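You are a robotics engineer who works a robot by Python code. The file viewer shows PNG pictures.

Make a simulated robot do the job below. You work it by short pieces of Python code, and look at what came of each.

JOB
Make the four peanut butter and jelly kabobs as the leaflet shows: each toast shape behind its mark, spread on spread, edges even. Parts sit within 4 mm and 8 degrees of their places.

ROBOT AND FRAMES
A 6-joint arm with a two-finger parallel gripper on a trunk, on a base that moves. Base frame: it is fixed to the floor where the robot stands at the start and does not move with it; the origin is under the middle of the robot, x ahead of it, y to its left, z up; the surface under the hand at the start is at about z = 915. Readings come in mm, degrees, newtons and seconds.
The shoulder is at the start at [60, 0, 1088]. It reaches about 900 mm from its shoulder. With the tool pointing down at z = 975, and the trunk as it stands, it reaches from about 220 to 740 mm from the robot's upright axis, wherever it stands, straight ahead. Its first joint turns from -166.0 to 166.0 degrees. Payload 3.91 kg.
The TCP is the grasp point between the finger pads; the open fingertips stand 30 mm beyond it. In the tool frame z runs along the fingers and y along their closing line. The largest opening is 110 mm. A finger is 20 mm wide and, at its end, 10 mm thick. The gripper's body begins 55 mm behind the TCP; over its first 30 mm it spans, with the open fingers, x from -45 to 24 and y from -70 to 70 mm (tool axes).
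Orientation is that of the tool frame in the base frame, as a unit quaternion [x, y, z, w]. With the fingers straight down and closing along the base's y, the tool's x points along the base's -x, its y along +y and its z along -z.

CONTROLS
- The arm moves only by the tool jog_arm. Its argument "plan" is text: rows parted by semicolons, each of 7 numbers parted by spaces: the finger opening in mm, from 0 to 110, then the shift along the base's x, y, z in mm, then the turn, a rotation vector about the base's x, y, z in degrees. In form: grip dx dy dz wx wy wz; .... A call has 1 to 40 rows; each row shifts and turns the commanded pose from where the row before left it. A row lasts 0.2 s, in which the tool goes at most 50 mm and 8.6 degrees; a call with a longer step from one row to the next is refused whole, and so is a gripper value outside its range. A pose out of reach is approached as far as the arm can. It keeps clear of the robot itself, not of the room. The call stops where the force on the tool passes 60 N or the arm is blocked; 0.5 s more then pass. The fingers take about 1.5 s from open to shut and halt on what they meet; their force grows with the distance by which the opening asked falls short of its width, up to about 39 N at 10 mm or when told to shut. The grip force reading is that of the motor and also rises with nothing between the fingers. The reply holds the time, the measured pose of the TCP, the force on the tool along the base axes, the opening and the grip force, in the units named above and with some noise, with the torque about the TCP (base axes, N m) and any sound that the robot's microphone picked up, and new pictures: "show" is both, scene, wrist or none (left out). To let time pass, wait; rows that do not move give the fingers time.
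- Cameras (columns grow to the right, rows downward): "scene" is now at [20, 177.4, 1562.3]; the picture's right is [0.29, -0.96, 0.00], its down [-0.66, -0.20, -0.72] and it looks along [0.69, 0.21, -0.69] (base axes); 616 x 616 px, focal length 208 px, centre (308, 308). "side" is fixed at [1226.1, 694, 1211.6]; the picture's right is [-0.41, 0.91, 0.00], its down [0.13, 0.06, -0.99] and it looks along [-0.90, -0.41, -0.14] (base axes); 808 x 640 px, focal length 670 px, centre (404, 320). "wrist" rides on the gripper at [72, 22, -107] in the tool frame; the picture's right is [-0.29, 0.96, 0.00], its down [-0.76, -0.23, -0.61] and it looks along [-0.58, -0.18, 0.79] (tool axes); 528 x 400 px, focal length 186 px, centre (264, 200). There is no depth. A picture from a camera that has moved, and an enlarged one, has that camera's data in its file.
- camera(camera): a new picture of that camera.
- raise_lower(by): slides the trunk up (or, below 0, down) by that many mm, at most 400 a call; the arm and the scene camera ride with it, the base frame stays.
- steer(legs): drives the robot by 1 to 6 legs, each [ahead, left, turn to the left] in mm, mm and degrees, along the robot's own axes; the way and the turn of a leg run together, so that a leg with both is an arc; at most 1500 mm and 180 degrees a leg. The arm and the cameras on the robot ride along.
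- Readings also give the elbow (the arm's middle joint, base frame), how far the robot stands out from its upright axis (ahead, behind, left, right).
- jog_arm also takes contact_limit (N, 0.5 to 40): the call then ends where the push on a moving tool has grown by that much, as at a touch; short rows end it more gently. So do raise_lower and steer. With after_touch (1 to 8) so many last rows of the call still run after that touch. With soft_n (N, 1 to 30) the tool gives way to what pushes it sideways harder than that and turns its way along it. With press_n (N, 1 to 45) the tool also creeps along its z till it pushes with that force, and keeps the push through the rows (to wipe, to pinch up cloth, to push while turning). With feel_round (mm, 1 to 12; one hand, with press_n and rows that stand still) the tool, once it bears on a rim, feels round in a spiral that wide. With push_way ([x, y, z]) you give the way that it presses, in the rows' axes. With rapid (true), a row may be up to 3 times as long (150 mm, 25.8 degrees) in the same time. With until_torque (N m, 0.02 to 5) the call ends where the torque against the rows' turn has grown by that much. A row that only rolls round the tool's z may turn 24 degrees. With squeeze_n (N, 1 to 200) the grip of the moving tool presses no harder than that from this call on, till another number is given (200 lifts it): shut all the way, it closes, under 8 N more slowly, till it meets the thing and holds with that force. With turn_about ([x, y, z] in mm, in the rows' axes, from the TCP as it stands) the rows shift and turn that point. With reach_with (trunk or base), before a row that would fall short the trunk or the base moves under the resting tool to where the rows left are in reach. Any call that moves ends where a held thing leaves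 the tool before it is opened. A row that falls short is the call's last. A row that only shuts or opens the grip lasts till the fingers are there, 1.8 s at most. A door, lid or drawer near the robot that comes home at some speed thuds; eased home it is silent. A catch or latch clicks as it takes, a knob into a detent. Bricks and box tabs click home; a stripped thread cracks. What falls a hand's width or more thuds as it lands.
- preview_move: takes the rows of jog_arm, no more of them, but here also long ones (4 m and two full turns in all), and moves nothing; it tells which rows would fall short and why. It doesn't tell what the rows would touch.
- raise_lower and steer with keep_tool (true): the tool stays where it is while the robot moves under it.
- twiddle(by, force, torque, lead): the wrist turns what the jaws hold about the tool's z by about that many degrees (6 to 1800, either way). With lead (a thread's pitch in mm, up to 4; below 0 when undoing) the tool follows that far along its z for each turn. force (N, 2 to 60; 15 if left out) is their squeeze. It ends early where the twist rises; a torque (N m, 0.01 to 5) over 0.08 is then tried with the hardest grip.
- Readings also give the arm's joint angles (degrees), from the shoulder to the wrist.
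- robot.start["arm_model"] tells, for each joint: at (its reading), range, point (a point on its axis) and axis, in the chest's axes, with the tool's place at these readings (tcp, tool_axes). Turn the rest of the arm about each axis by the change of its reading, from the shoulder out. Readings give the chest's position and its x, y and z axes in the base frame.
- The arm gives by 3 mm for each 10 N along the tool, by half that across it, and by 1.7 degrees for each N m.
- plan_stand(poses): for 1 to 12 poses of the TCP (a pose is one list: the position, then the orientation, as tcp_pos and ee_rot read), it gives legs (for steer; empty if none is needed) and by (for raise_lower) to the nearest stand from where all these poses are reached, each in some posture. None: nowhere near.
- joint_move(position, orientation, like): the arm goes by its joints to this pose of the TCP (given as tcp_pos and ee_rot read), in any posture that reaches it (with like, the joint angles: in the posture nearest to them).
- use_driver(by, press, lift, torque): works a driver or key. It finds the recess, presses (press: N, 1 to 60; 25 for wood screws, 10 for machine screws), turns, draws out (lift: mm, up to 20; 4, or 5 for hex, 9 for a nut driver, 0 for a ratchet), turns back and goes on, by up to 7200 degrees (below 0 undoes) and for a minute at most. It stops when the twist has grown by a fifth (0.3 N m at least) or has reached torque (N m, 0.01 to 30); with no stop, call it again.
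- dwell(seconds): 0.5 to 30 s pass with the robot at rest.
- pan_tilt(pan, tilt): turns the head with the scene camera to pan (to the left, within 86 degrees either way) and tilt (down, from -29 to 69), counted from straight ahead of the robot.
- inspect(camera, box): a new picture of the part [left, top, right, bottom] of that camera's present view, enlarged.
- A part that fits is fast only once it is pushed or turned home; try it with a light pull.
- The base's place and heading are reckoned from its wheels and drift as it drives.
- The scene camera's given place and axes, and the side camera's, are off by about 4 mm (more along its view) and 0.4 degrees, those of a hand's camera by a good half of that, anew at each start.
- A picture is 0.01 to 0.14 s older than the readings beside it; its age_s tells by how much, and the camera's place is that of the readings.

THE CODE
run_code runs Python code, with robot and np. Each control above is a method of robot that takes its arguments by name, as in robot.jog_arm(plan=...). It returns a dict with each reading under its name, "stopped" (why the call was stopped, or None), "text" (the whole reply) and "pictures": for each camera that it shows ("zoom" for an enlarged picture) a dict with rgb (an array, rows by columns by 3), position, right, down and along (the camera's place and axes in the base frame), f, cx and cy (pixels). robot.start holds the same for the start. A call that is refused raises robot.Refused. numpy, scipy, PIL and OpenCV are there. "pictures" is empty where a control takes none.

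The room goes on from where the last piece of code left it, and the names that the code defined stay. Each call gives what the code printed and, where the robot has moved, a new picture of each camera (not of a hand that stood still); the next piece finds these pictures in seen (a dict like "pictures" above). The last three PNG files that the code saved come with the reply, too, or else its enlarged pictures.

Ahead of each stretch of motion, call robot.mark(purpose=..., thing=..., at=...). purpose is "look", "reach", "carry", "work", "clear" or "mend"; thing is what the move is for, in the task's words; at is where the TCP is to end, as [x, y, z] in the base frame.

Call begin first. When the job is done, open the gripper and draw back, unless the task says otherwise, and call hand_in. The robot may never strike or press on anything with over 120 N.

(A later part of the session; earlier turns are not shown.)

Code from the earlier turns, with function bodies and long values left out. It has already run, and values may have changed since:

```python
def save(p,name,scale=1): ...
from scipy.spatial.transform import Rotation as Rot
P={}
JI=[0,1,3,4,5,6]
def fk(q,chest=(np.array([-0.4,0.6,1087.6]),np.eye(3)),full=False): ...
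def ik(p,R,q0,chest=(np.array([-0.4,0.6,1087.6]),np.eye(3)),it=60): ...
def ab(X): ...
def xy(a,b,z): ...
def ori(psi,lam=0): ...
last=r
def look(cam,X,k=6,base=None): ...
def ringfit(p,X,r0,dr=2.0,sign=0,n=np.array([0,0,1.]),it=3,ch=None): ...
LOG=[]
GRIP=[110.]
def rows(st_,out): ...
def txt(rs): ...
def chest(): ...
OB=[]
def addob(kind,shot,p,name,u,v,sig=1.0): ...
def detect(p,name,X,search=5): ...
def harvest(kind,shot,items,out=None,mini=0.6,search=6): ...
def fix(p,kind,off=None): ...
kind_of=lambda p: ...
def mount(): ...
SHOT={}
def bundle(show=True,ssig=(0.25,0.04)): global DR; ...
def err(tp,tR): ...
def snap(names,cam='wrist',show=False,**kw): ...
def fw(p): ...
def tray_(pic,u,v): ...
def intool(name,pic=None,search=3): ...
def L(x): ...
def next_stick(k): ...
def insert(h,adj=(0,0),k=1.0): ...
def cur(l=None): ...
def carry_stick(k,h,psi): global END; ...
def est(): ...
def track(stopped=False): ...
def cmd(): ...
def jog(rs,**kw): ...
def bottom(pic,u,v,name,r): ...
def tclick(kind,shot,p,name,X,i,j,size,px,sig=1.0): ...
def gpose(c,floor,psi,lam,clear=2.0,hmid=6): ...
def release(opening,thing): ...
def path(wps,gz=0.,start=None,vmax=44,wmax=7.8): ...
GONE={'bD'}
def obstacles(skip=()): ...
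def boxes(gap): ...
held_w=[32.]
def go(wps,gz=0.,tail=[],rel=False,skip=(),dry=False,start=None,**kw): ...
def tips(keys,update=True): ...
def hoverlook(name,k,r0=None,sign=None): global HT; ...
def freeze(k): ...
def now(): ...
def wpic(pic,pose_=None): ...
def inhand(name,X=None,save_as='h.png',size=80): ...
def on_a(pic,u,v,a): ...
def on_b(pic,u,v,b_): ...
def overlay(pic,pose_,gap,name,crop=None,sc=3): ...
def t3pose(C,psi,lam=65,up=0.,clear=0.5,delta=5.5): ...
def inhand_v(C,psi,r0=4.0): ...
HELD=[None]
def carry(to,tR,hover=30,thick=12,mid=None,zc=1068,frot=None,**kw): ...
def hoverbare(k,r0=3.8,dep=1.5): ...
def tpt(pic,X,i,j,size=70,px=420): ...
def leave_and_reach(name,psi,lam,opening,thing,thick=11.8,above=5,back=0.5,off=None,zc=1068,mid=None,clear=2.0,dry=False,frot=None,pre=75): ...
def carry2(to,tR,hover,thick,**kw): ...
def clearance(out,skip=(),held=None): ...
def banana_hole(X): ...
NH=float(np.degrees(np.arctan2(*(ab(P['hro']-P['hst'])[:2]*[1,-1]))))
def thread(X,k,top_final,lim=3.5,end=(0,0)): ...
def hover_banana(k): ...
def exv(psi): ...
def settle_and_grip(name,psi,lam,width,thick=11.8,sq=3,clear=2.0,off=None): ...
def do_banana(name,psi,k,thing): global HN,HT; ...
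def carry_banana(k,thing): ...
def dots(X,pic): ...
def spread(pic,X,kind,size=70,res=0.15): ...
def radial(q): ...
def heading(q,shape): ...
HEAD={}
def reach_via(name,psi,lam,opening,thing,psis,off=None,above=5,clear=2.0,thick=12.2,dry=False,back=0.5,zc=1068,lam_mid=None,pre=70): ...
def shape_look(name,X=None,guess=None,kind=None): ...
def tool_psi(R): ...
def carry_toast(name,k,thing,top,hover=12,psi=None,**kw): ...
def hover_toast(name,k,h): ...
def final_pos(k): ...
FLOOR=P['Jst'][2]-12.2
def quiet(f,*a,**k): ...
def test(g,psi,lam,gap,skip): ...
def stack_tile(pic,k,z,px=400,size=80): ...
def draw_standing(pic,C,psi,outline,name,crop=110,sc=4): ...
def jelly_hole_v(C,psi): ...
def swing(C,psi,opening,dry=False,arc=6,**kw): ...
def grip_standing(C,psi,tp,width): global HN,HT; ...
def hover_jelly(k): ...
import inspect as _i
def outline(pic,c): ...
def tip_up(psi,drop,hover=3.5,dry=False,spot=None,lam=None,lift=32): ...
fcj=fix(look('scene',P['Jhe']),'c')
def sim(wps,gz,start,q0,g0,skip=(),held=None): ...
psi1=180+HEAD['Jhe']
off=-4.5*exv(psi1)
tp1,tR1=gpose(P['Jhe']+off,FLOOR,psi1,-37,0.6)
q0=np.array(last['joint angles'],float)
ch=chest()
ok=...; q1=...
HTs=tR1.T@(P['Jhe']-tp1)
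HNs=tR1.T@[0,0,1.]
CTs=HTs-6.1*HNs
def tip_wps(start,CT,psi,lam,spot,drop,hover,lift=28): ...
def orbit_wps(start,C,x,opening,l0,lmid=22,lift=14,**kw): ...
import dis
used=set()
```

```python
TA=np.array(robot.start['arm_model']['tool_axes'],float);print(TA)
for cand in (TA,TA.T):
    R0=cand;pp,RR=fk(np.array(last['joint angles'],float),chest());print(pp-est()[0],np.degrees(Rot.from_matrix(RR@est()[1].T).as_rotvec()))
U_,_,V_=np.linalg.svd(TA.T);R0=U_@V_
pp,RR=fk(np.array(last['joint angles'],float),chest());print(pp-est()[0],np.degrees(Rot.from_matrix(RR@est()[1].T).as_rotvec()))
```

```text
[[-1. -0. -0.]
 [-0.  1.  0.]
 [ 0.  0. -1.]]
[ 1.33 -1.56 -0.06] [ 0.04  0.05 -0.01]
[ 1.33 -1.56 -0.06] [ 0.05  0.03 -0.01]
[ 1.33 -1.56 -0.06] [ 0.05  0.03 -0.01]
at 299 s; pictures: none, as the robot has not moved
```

```python
ch=chest();qa=np.array(last['joint angles'],float);pc_,Rc_=cmd()
for f_ in np.linspace(0,1,12):
    qa,ok=ik(pc_+(tp1-pc_)*f_+[0,0,100*np.sin(np.pi*f_)],Rot.from_rotvec(f_*Rot.from_matrix(tR1@Rc_.T).as_rotvec()).as_matrix()@Rc_,qa,ch)
print(qa[JI].round(),ok)
for x,spot in ((100,xy(450,330,FLOOR)),(90,xy(460,340,FLOOR)),(80,xy(470,370,FLOOR))):
    print('--- x',x)
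    w,gz,tp2,tR2=tip_wps((tp1,tR1),CTs,x+180,53,spot,23,0);held_w[0]=53
    s2,q2,_=sim(w,gz,(tp1,tR1),qa,0,skip=('Jhe',),held=(CTs,HNs,28,6))
    Cs=spot+[0,0,23]
    w,tp3,tR3=orbit_wps(s2,Cs,x,66,53,lam=65,up=-6,clear=0.5,delta=5)
    s3,q3,out=sim(w,24,s2,q2,64,skip=('Jhe',))
    n=exv(x);HT3=tR3.T@(Cs-6.1*n-tp3);HN3=tR3.T@(-n)
    for lam4,hov in ((-25,12),):
        tR=ori(NH,lam4);tp=P['the']+[0,0,hov+12]-tR@HT3;G=tp+24*tR[:,2];g0=tp3+24*tR3[:,2];up=g0+[0,0,70];zc=1068
        Rm=Rot.from_rotvec(0.6*Rot.from_matrix(tR@tR3.T).as_rotvec()).as_matrix()@tR3;f=(-20-ab(up)[1])/(ab(G)[1]-ab(up)[1])
        w=[dict(g=up,v=34,b=25),dict(g=np.r_[(up+(G-up)*f)[:2],zc],R=Rm,b=40),dict(g=np.r_[G[:2],max(zc,G[2]+6)],R=tR,b=7,**{'in':1}),dict(g=G,v=16)]
        s4,q4,_=sim(w,24,s3,q3,0,skip=('Jhe',),held=(HT3-6*HN3,HN3,29,6))
        tpf=P['hhe']+[0,0,38.5]-tR@HT3
        sim([dict(g=tpf,grip=0)],0,s4,q4,0,skip=('Jhe',))
```

```text
[-41.  44.  90. -56.  32.  93.] True
--- x 100
rows 20 qmin [-54.  42.  53. -54.  33. -40.] qmax [-41.  66.  89. -25. 102.  89.] step [ 1.  2.  3.  8.  5. 14.] end [-54.  66.  53. -36. 101. -40.]
   clear: floor 4.3 [('sC', 83.0), ('sB', 86.5), ('held/sC', 90.5), ('held/sB', 125.8), ('sA', 133.8)]
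rows 25 qmin [-54.  53.  43. -34.  68. -39.] qmax [-13.  67.  93.  77. 109.  45.] step [2. 2. 5. 8. 4. 6.] end [-13.  53.  93.  77.  68.  36.]
   clear: floor 3.9 [('sB', 7.0), ('sC', 18.7), ('sA', 30.4), ('sockets', 55.9), ('part st 2', 136.0)]
rows 21 qmin [-13.  31.  27. -14.  69.  38.] qmax [ 24.  61.  96.  76. 113. 146.] step [ 4.  6. 10.  6.  6.  8.] end [ 24.  61.  28. -14. 112. 146.]
   clear: floor 16.8 [('held/stick he', 12.0), ('stick st', 14.5), ('stick sq', 16.8), ('held/stick st', 18.4), ('held/stick sq', 18.6)]
rows 4 qmin [ 24.  61.  30. -13. 102. 147.] qmax [ 24.  64.  35. -13. 110. 149.] step [0. 1. 3. 0. 4. 1.] end [ 24.  64.  35. -13. 102. 149.]
   clear: floor 26.9 [('part he 1', 1.4), ('part he 0', 16.7), ('part ro 2', 17.0), ('part ro 1', 17.1), ('part sq 2', 18.0)]
--- x 90
rows 19 qmin [-52.  42.  40. -53.  33. -38.] qmax [-40.  72.  89. -21. 111.  88.] step [ 1.  3.  4.  9.  6. 15.] end [-52.  72.  40. -32. 110. -38.]
   clear: floor 4.3 [('sC', 83.0), ('sB', 86.5), ('held/sC', 90.6), ('held/sB', 128.2), ('sA', 133.8)]
rows 25 qmin [-51.  51.  34. -30.  62. -36.] qmax [-14.  73.  98.  88. 116.  49.] step [2. 3. 5. 9. 5. 7.] end [-14.  51.  98.  88.  62.  34.]
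   clear: floor 3.9 [('sB', 13.1), ('sC', 29.7), ('sA', 35.6), ('sockets', 60.7), ('part st 2', 141.5)]
rows 20 qmin [-14.  28.  27. -14.  61.  36.] qmax [ 24.  61. 100.  87. 113. 146.] step [ 4.  6. 11.  8.  7. 10.] end [ 24.  61.  28. -14. 112. 146.]
   clear: floor 17.1 [('held/stick he', 12.0), ('held/stick st', 15.2), ('stick st', 18.8), ('held/stick sq', 19.0), ('stick sq', 20.6)]
rows 4 qmin [ 24.  61.  30. -13. 102. 147.] qmax [ 24.  64.  35. -13. 110. 149.] step [0. 1. 3. 0. 4. 1.] end [ 24.  64.  35. -13. 102. 149.]
   clear: floor 26.9 [('part he 1', 1.4), ('part he 0', 16.7), ('part ro 2', 17.0), ('part ro 1', 17.1), ('part sq 2', 18.0)]
--- x 80
rows 18 qmin [-51.  42.  16. -53.  33. -38.] qmax [-40.  83.  89. -18. 126.  88.] step [ 1.  4.  6. 10.  7. 16.] end [-51.  83.  16. -29. 125. -37.]
   clear: floor 4.3 [('sC', 83.0), ('sB', 86.6), ('held/sC', 90.8), ('held/sB', 129.8), ('sA', 133.9)]
rows 25 qmin [-50.  50.  11. -28.  54. -35.] qmax [-19.  84. 102. 103. 130.  56.] step [ 2.  3.  6. 12.  6.  8.] end [-20.  50. 102. 103.  54.  31.]
   clear: floor 3.9 [('sB', 26.8), ('sC', 48.4), ('sA', 49.1), ('sockets', 72.1), ('part st 2', 177.5)]
rows 20 qmin [-20.  26.  27. -14.  50.  33.] qmax [ 24.  61. 104. 102. 113. 146.] step [ 4.  7. 11. 11.  7. 12.] end [ 24.  61.  28. -14. 112. 146.]
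   clear: floor 17.1 [('held/stick he', 12.0), ('held/stick st', 12.9), ('held/stick sq', 18.3), ('stick st', 18.5), ('stick he', 20.9)]
rows 4 qmin [ 24.  61.  30. -13. 102. 147.] qmax [ 24.  64.  35. -13. 110. 149.] step [0. 1. 3. 0. 4. 1.] end [ 24.  64.  35. -13. 102. 149.]
   clear: floor 26.9 [('part he 1', 1.4), ('part he 0', 16.7), ('part ro 2', 17.0), ('part ro 1', 17.1), ('part sq 2', 18.0)]
at 299 s; pictures: none, as the robot has not moved
```

```python
leave_and_reach('Jhe',psi1,-37,67,'jelly heart',thick=12.2,above=6,clear=0.6,off=off)
ts=snap(['Jhe']); bundle(show=False,ssig=(0.6,0.08))
print({k:ab(P[k]) for k in ('Jhe',)}, SHOT.get(len(LOG)))
c,pic=shape_look('Jhe')
q=outline(pic,c);h=heading(q,'he');print('heading',h,heading(spread(pic,c,'J'),'he'))
tips(['st','sq','he','ro'],update=False)
```

```text
clear: floor 6.7 [('Jhe', 6.5), ('part st 2', 8.1), ('part sq 2', 10.7), ('part st 1', 16.6), ('part sq 1', 18.3)]
t 303.5 stop None tcp_ab [531.56 310.   958.7 ] psi 172.8 lean -37.1 side -0.2 gap 66.6 gf 0.0 F [ 0.06  0.73 -0.6 ] q [-41  43  90 -56  32  91]
   actual-cmd [ 1.38 -0.69 -0.19]
  err ab [ 1.9  -1.   -1.16] rot [-0.28  0.06 -0.15] tcp est [532.17 309.57 956.95]
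{'Jhe': array([537.6 , 309.71, 933.51])} [ 0.61  0.72  0.12 -0.03  0.02  0.  ]
hole [537.51 309.71 933.51] 5.37 0.78
heading -6.5 -20.5
tip st [ 538.84  -90.15 1037.35] moved [-0.1   0.15] bright 230
tip sq [ 551.74 -167.03 1037.21] moved [ 5.1  -6.35] bright 215
tip he [ 556.69 -243.21 1037.35] moved [-0.1   0.25] bright 219
tip ro [ 565.35 -321.25 1037.35] moved [0.3  1.25] bright 218
at 304 s; pictures: scene, wrist, side, h.png, t.png
```

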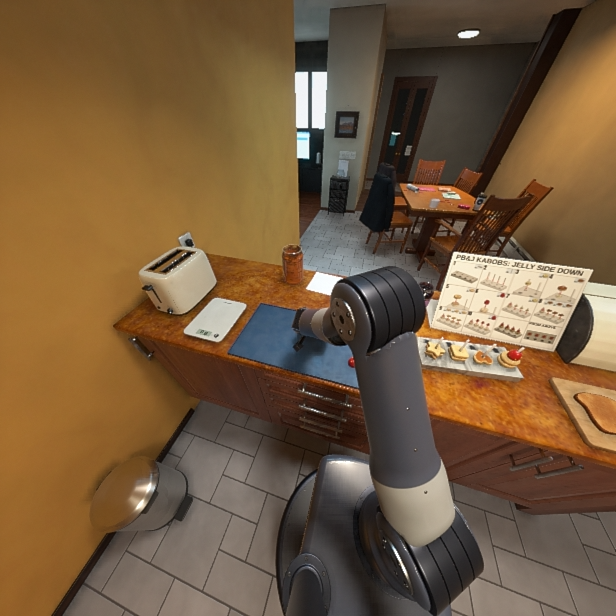

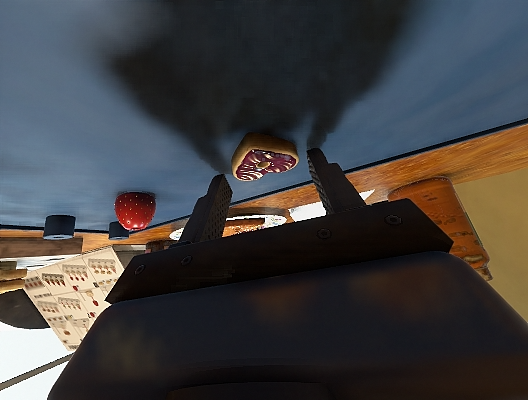

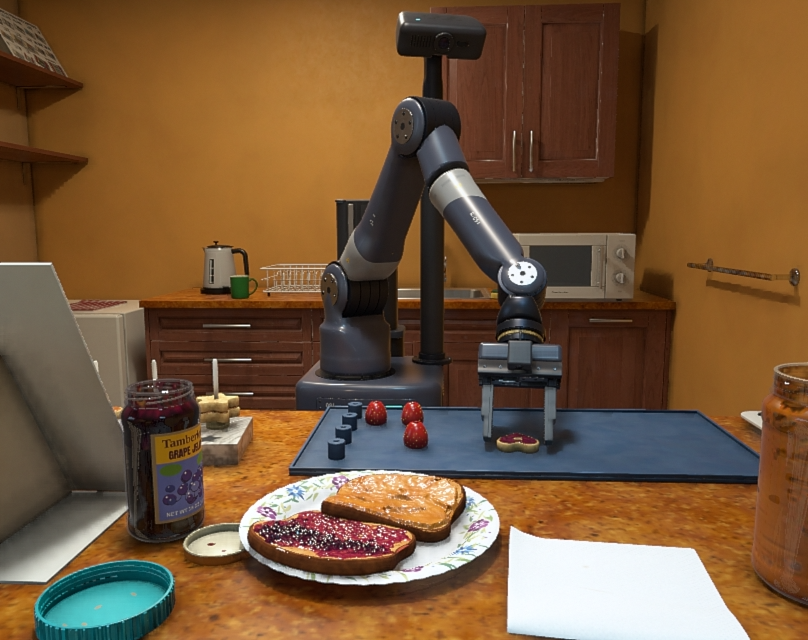

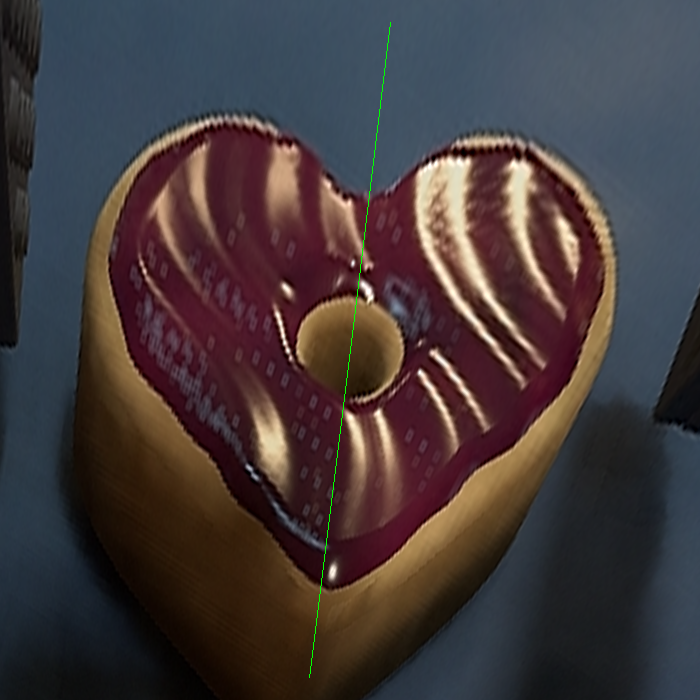

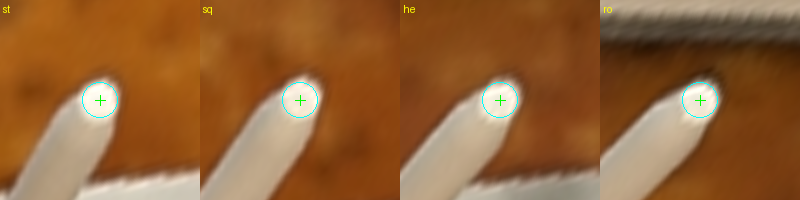

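```python
P['tsq']=xy(551.74,-167.03,P['tsq'][2])
HEAD['Jhe']=-4.5;psi1=175.5
tp1,tR1=gpose(c-6.8*exv(psi1),FLOOR,psi1,-37,0.7);p,R=now();d=tp1-p;w=np.degrees(Rot.from_matrix(tR1@R.T).as_rotvec());print(ab(d),w,ab(est()[0]),ab(p))
held_w[0]=51
r=jog([[63,*(d*0.6),*(w*0.6)],[60,*(d*0.4),*(w*0.4)],[0,0,0,0,0,0,0],[0,0,0,0,0,0,0]],squeeze_n=2.5)
HT,HN,pic=inhand('Jhe',X=c)
p,R=now();c2=p+R@HT;print('corner',(p+R@[10,0,30]-c2)@exv(psi1), (p+R@[10,0,30])[2]-FLOOR)
a=look('side',P['Jhe'],k=6);save(a,'a.png')
```

```text
[-0.2   0.16 -5.67] [0.27 0.08 2.63] [531.86 309.79 957.83] [532.68 309.95 957.77]
t 305.4 stop None tcp_ab [531.12 309.41 952.9 ] psi 175.7 lean -36.9 side 0.1 gap 49.1 gf 2.9 F [-0.16 -0.15  0.2 ] q [-40  44  91 -57  30  91]
   ['mean force: [-0.31, -0.59, -0.16]']
   actual-cmd [ 0.72 -1.03  0.03]
in hand Jhe [ 6.31  0.16 18.75] r 4.88 0.7 world [537.5  309.09 933.51]
corner -3.811479536293448 0.8668558585022765
at 305 s; pictures: scene, wrist, side, h.png, a.png
```

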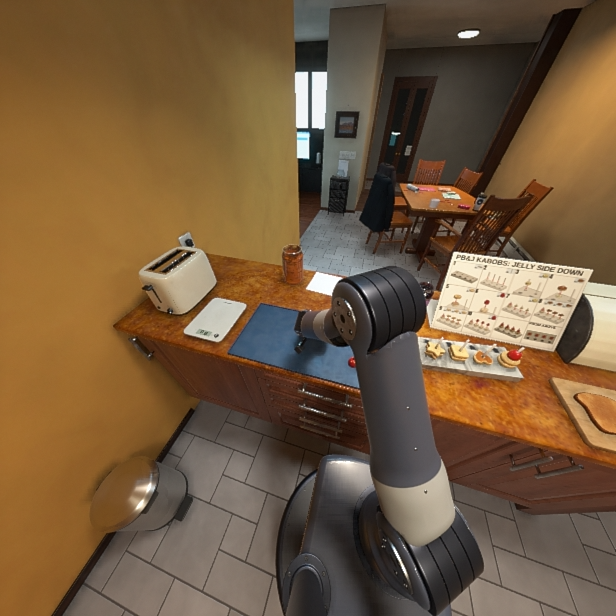

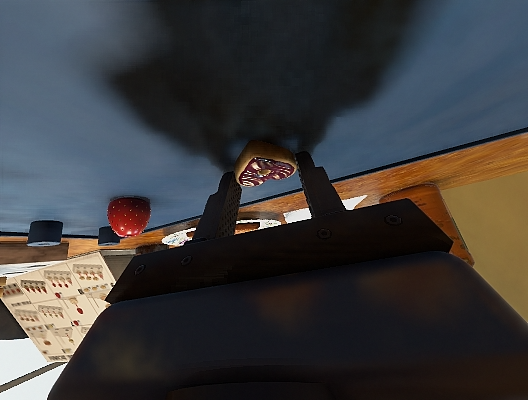

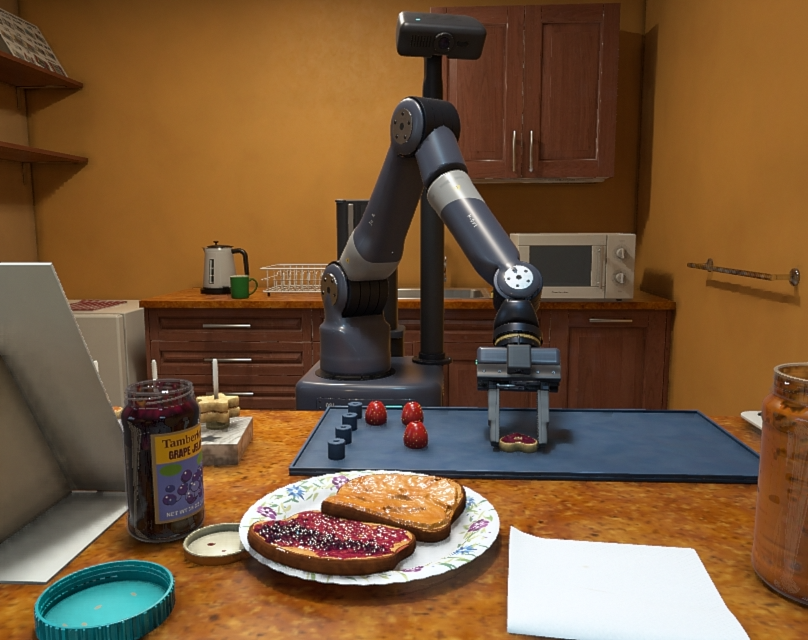

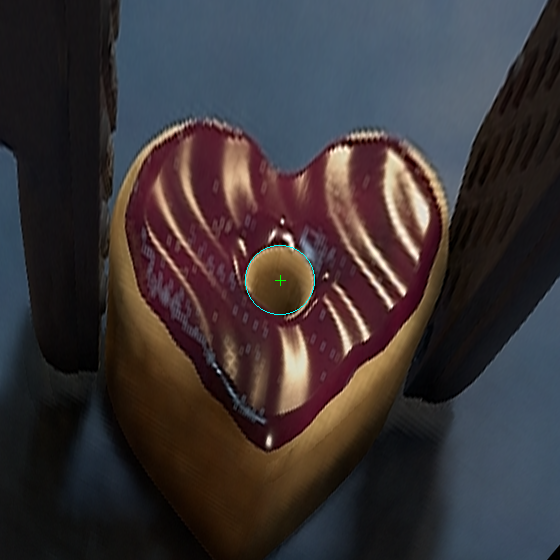

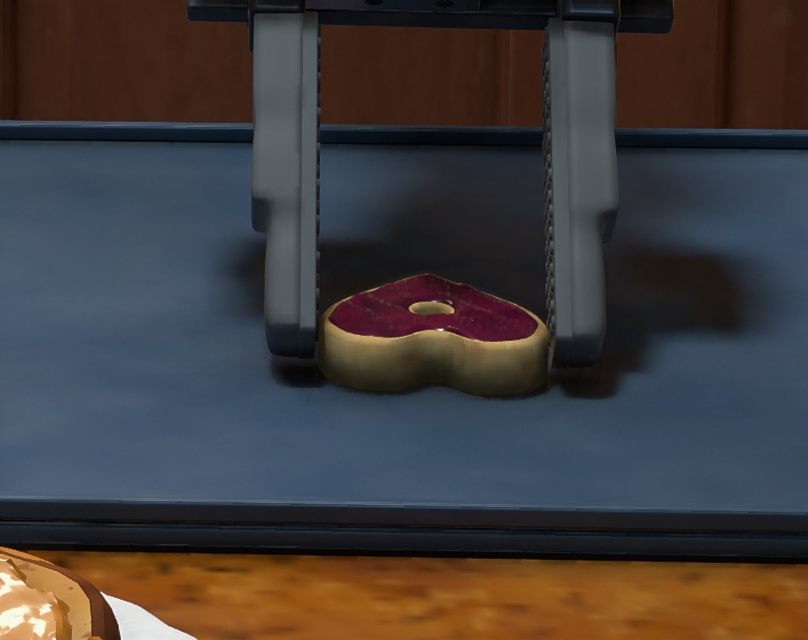

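```python
GONE.add('Jhe');freeze('Jhe');CT=HT-6.1*HN;CT[1]=0;HELD[0]=(CT,HN,28,6)
x=102;SPOT=xy(440,350,FLOOR);lam2=np.degrees(np.arctan2(-HN[2],-HN[0]));print(lam2,CT)
w,gz,tp2,tR2=tip_wps(cmd(),CT,x+180,lam2,SPOT,23,4.5)
s2,q2,_=sim(w,gz,cmd(),np.array(last['joint angles'],float),0,held=HELD[0])
wo,tp3,tR3=orbit_wps((s2[0]-[0,0,4.5],s2[1]),SPOT+[0,0,23],x,64,lam2,lmid=18,lam=65,up=-8.5,clear=0.5,delta=6)
sim(wo,24,(s2[0]-[0,0,4.5],s2[1]),q2,64)
robot.mark(purpose='carry',thing='jelly heart',at=L(tp2))
r=go(w,gz=gz);err(tp2,tR2)
half=np.array([[-26,0],[-22,5],[-15,12],[-8,19],[-1,23.7],[4,25.8],[8.5,26.5],[13,25.8],[18,23],[21.5,18.5],[23,13],[22,8],[19,4],[15.5,0]])
HE=np.vstack([half*[-1,1],(half*[-1,-1])[::-1]])
p,R=now();C=p+R@CT
fs=fix(look('side',C),'s');draw_standing(fs,C,x,HE,'a.png',crop=130,sc=3)
pic=wpic(look('wrist',C,base=last['w'],k=3.5));draw_standing(pic,C,x,HE,'c.png',crop=150,sc=2)
print(ab(C),C[2]-FLOOR)
```

```text
53.09453062164927 [ 9.98  0.   23.62]
rows 20 qmin [-57.  41.  52. -54.  30. -41.] qmax [-40.  66.  90. -25. 103.  87.] step [ 1.  2.  3.  9.  5. 15.] end [-57.  66.  52. -36. 102. -41.]
   clear: floor 6.6 [('sC', 84.7), ('sB', 85.4), ('held/sC', 90.8), ('held/sB', 127.5), ('sA', 131.9)]
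rows 25 qmin [-56.  53.  43. -34.  68. -39.] qmax [-15.  67.  93.  78. 108.  46.] step [2. 2. 5. 8. 4. 6.] end [-15.  53.  93.  78.  68.  37.]
   clear: floor 2.4 [('sB', 14.3), ('sC', 25.3), ('sA', 37.7), ('sockets', 63.1), ('part st 2', 157.0)]
   clear: floor 6.6 [('sC', 84.7), ('sB', 85.4), ('held/sC', 90.8), ('held/sB', 127.5), ('sA', 131.9)]
t 309.8 stop None tcp_ab [438.02 372.93 955.6 ] psi -78.2 lean 53.1 side 0.2 gap 48.9 gf 1.9 F [ 0.3  -1.18 -0.4 ] q [-56  66  51 -36 102 -41]
   actual-cmd [ 2.51 -0.69  0.17]
  err ab [ 2.83 -0.03  0.17] rot [-0.11  0.21 -0.03] tcp est [437.65 374.3  955.31]
[442.94 349.26 949.27] 27.838771676447323
at 310 s; pictures: scene, wrist, side, a.png, c.png
```

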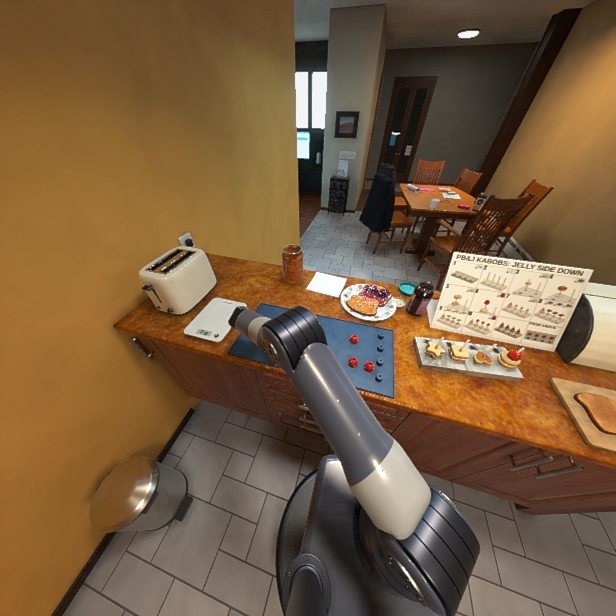

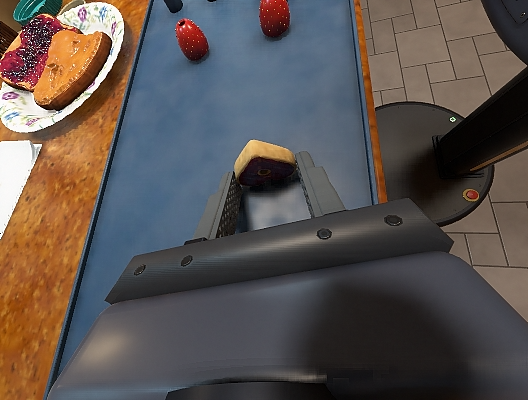

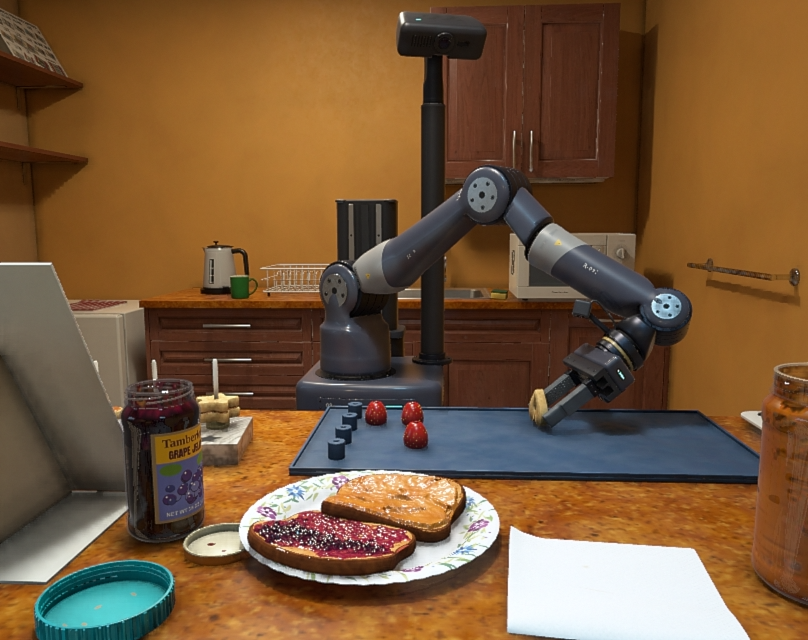

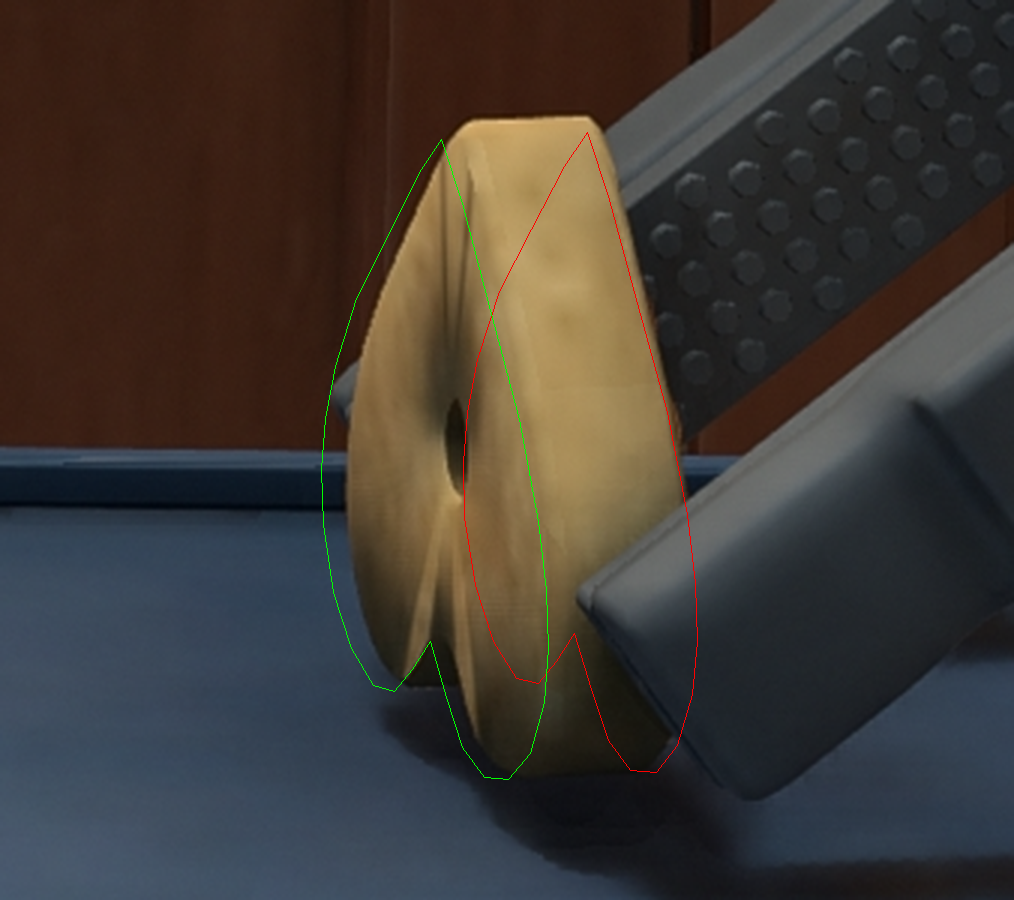

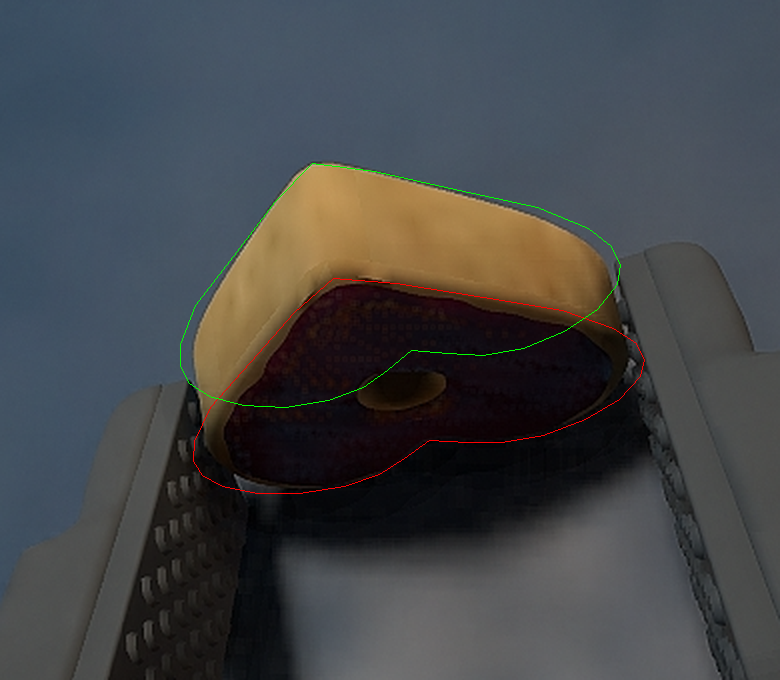

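```python
robot.mark(purpose='carry',thing='jelly heart',at=L(p-[0,0,5]))
r=jog([[0,0,0,-2.8,0,0,0],[0,0,0,-1.5,0,0,0],[0,0,0,-0.6,0,0,0],[0,0,0,0,0,0,0],[65,0,0,0,0,0,0]])
HELD[0]=None
ts=snap(['sA','sB','sC','k1','k2','k3','k4']); bundle(show=False,ssig=(0.6,0.08));print(SHOT.get(len(LOG)),[o[3] for o in OB if o[1]==len(LOG) and o[0]=='w'])
p,R=now();C=p+R@CT;print(ab(C),C[2]-FLOOR,ab(est()[0]),ab(p))
fs=fix(look('side',C),'s');draw_standing(fs,C,x,HE,'a.png',crop=130,sc=3)
pic=wpic(look('wrist',C,base=last['w'],k=3.5));draw_standing(pic,C,x,HE,'c.png',crop=150,sc=2)
```

```text
t 311.1 stop None tcp_ab [435.13 374.34 951.2 ] psi -78.1 lean 53.1 side 0.3 gap 65.0 gf 0.0 F [0.02 0.63 0.7 ] q [-56  67  51 -36 102 -41]
   ['mean force: [0.12, -0.3, 0.04]']
   actual-cmd [0.48 0.63 0.77]
[ 0.25 -0.09  0.02  0.    0.02  0.02] ['sC']
[441.46 350.75 945.19] 23.75466637488671 [435.89 374.78 951.33] [436.38 375.11 951.39]
at 311 s; pictures: scene, wrist, side, a.png, c.png
```

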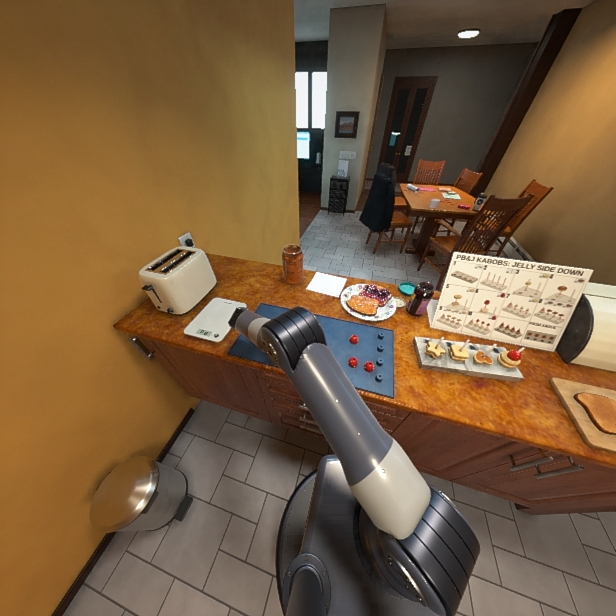

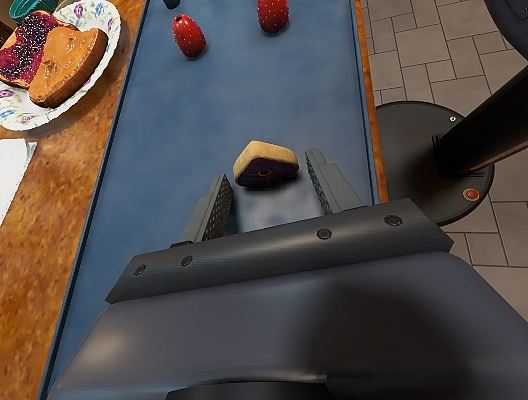

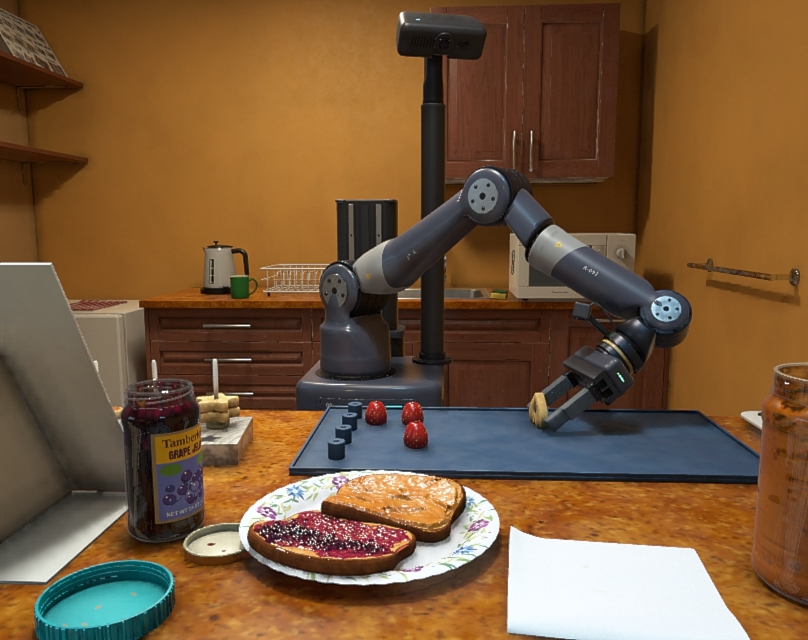

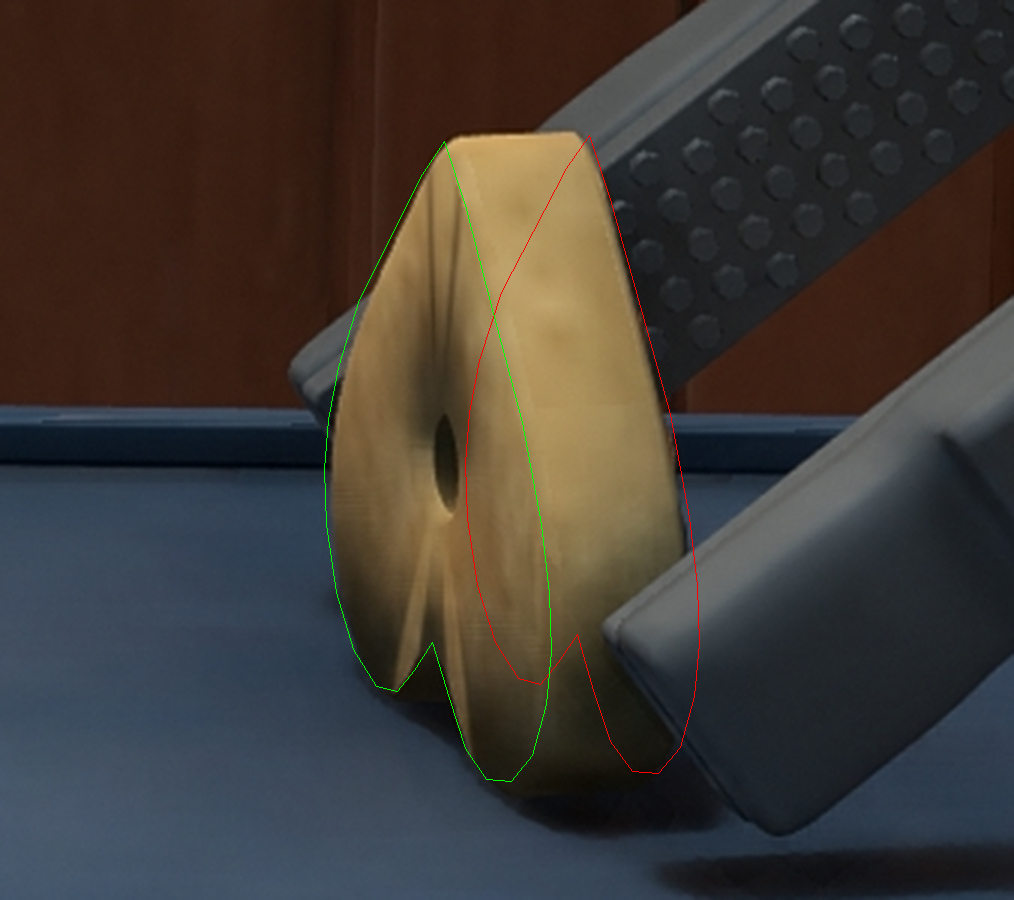

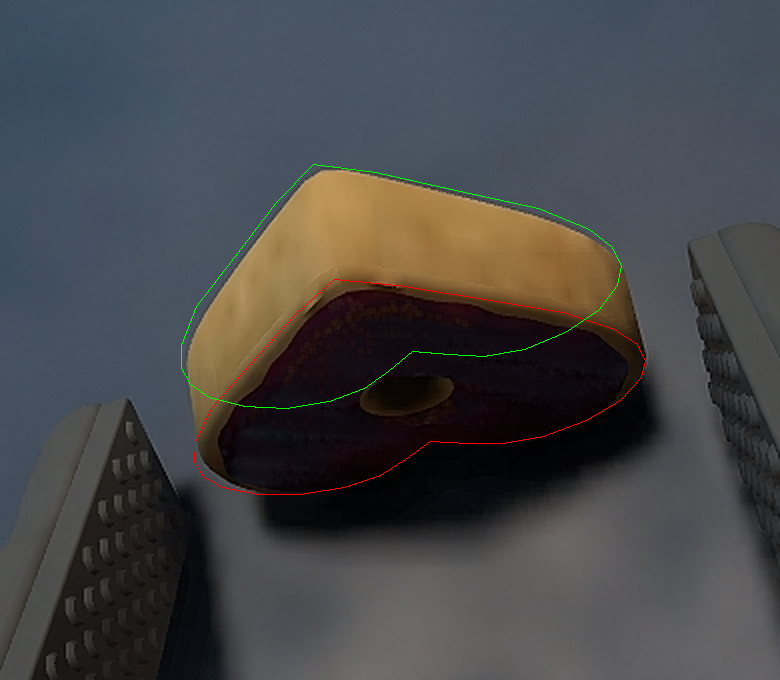

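```python
C=xy(441.1,350.7,944.3)
wo,tp3,tR3=orbit_wps(cmd(),C,x,66,lam2,lmid=18,lift=12,lam=65,up=-8.5,clear=0,delta=7.7)
for w_ in wo[:3]: w_['grip']=76
s3,q3,out=sim(wo,24,cmd(),np.array(last['joint angles'],float),GRIP[0])
print([round(float((C-p_)@R_[:,1]),1) for p_,R_,_ in out]);print([round(g_) for _,_,g_ in out])
robot.mark(purpose='reach',thing='jelly heart',at=L(tp3))
r=go(wo,gz=24);err(tp3,tR3)
fs=fix(look('side',C),'s');draw_standing(fs,C,x,HE,'a.png',crop=130,sc=3)
pic=wpic(look('wrist',C,base=last['w'],k=3.5));draw_standing(pic,C,x,HE,'c.png',crop=150,sc=2)
fc=fix(look('scene',C),'c');draw_standing(fc,C,x,HE,'b.png',crop=60,sc=5)
```

```text
rows 25 qmin [-56.  53.  43. -34.  68. -39.] qmax [-15.  67.  93.  77. 108.  46.] step [2. 2. 5. 8. 4. 6.] end [-15.  53.  93.  77.  68.  37.]
   clear: floor 3.5 [('sB', 16.2), ('sC', 26.2), ('sA', 39.8), ('sockets', 64.9), ('part st 2', 158.3)]
[-1.0, -1.3, -1.6, -1.6, -1.4, -1.2, -0.9, -0.6, -0.4, -0.2, -0.1, -0.1, -0.0, 0.0, 0.1, 0.2, 0.4, 0.6, 0.8, 0.9, 1.0, 0.9, 0.6, 0.2, 0.0]
[66, 67, 69, 71, 73, 75, 76, 76, 76, 76, 76, 76, 76, 76, 76, 76, 76, 76, 74, 73, 71, 69, 68, 67, 66]
   clear: floor 3.5 [('sB', 16.2), ('sC', 26.2), ('sA', 39.8), ('sockets', 64.9), ('part st 2', 158.3)]
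t 317.1 stop None tcp_ab [445.65 327.01 947.8 ] psi 102.1 lean 65.0 side -0.1 gap 66.1 gf 0.0 F [1.15 1.06 1.1 ] q [-16  53  93  78  68  37]
   actual-cmd [-0.91  1.54  1.16]
  err ab [-0.78  2.19  2.01] rot [-0.03  0.03 -0.2 ] tcp est [445.62 327.94 949.13]
at 317 s; pictures: scene, wrist, side, a.png, c.png, b.png
```

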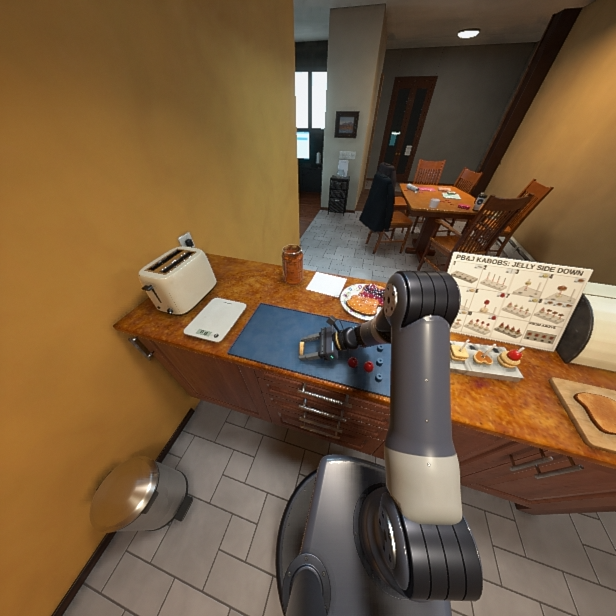

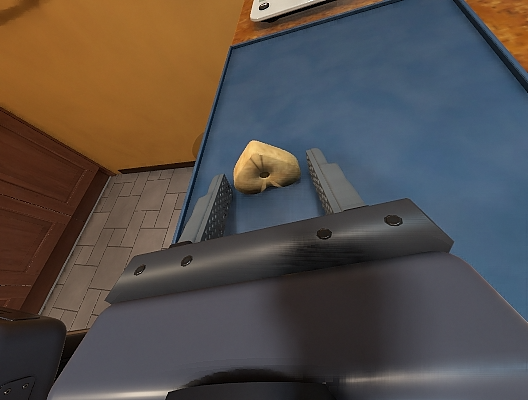

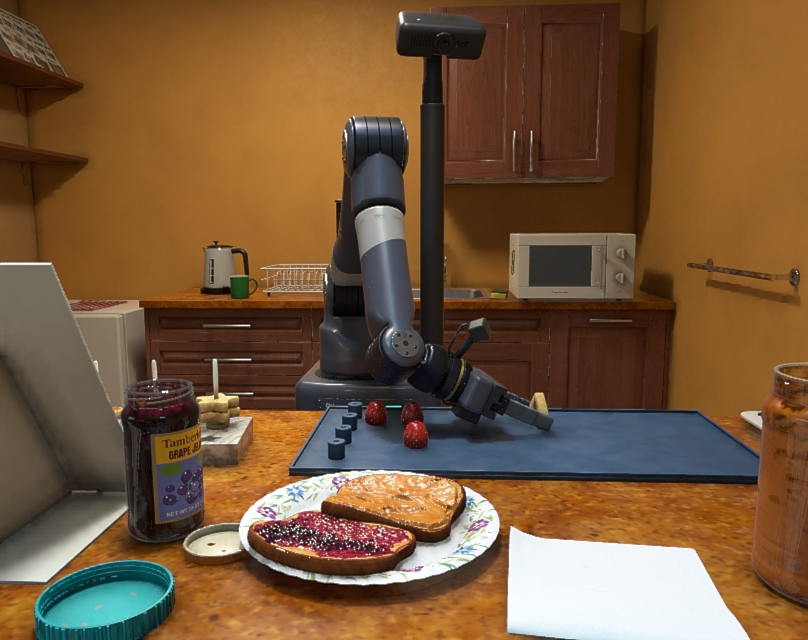

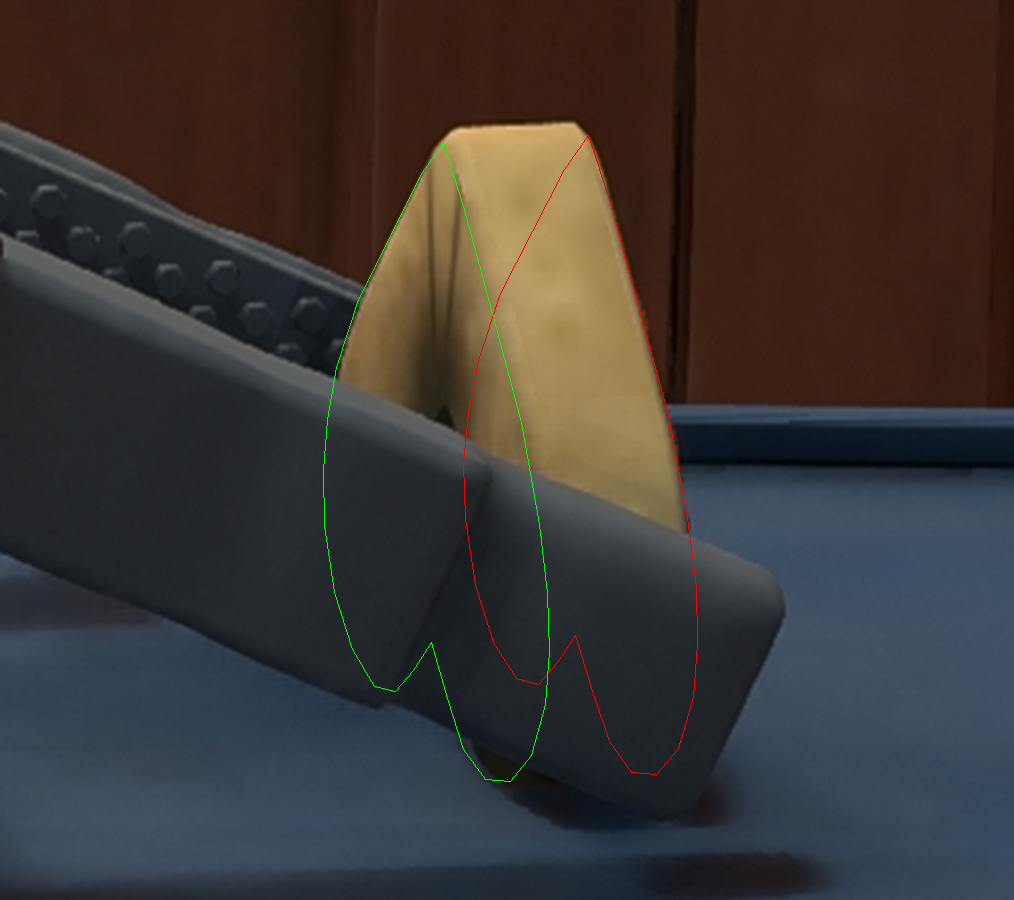

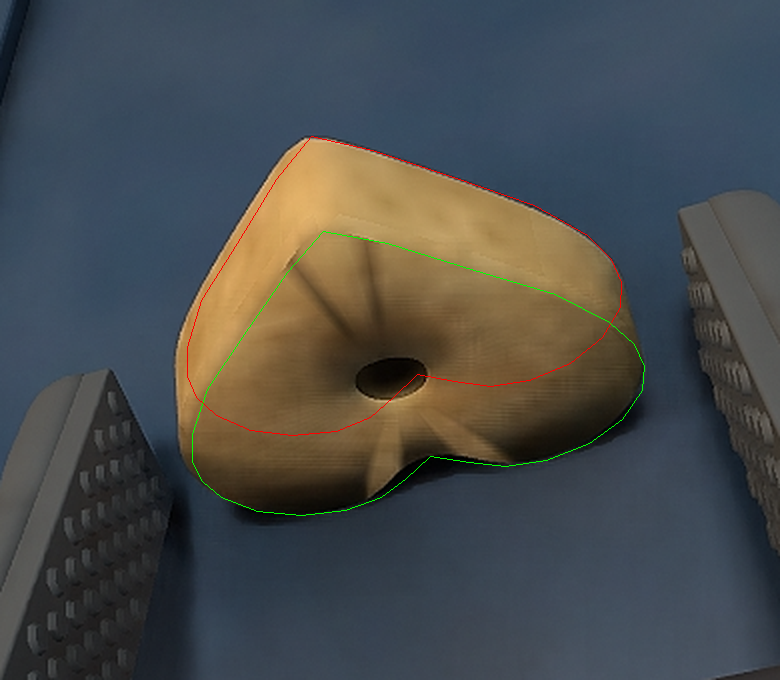

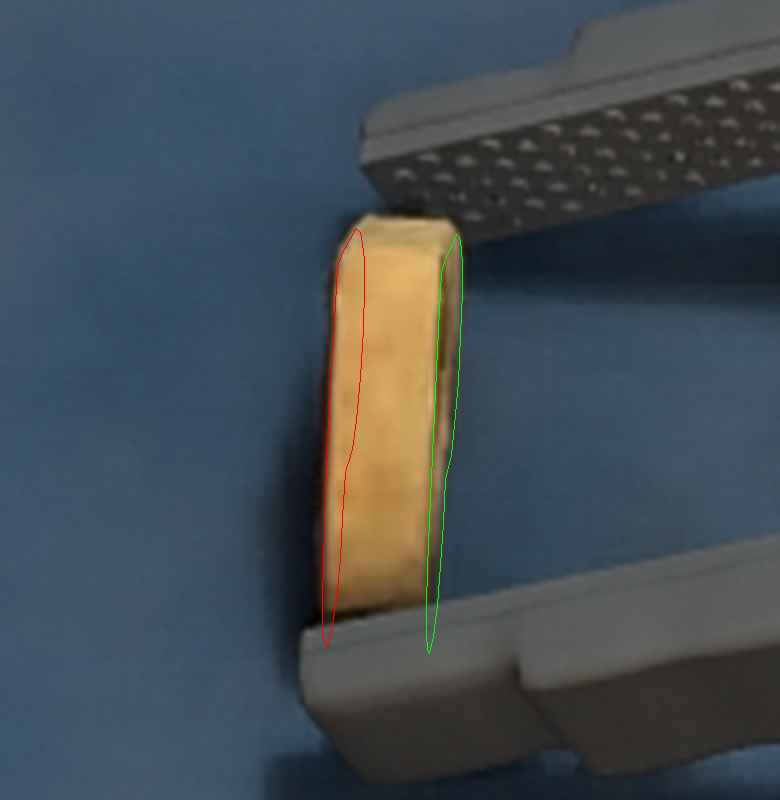

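```python
n=exv(x);c,rr,rms,inl=ringfit(pic,C-6.1*n,3.7,2.0,1,n=n);print(ab(c+6.1*n),rr,inl)
e_=np.cross(n,[0,0,1.]);C=C+e_*((c-C)@e_)
tp3,tR3=t3pose(C,x,lam=65,up=-8.5,clear=0,delta=7.7);p,R=now();d=(tp3-p)*0.8;print(ab(d));held_w[0]=51
jog([[60,*d,0,0,0],[0,0,0,0,0,0,0],[0,0,0,0,0,0,0]],squeeze_n=2.5)
p,R=now();HT=R.T@(C-6.1*n-p);HT[1]=0.3;HN=R.T@(-n);HN[1]=0;HN/=np.linalg.norm(HN)
print('HT',HT,HN,'corner beyond jelly face',(p+R@[10,0,30]-C)@n-6.1,'low corner',(p+R@[-10,0,30])[2]-FLOOR)
pic=wpic(look('wrist',C,base=last['w'],k=3.5));draw_standing(pic,C,x,HE,'c.png',crop=150,sc=2)
X=p+R@HT;c,rr,rms,inl=ringfit(pic,X,3.7,2.0,1,n=n);print('hole',R.T@(c-p),rr,inl)
fc=fix(look('scene',C),'c');draw_standing(fc,C,x,HE,'b.png',crop=60,sc=5)
```

```text
[440.84 350.65 945.71] 3.88 1.0
[ 0.41 -1.43 -1.08]
t 318.7 stop None tcp_ab [445.73 325.81 946.  ] psi 101.9 lean 64.7 side 0.1 gap 50.7 gf 2.3 F [ 0.2  -0.61 -0.3 ] q [-16  53  93  78  68  37]
   ['mean force: [0.09, -0.02, 0.12]']
   actual-cmd [-1.31  1.43 -0.44]
HT [ 6.7  0.3 17.7] [-0.43  0.   -0.9 ] corner beyond jelly face 0.336118938239248 low corner 2.523733908319741
hole [ 5.91  0.29 18.07] 3.81 1.0
at 319 s; pictures: scene, wrist, side, c.png, b.png
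```

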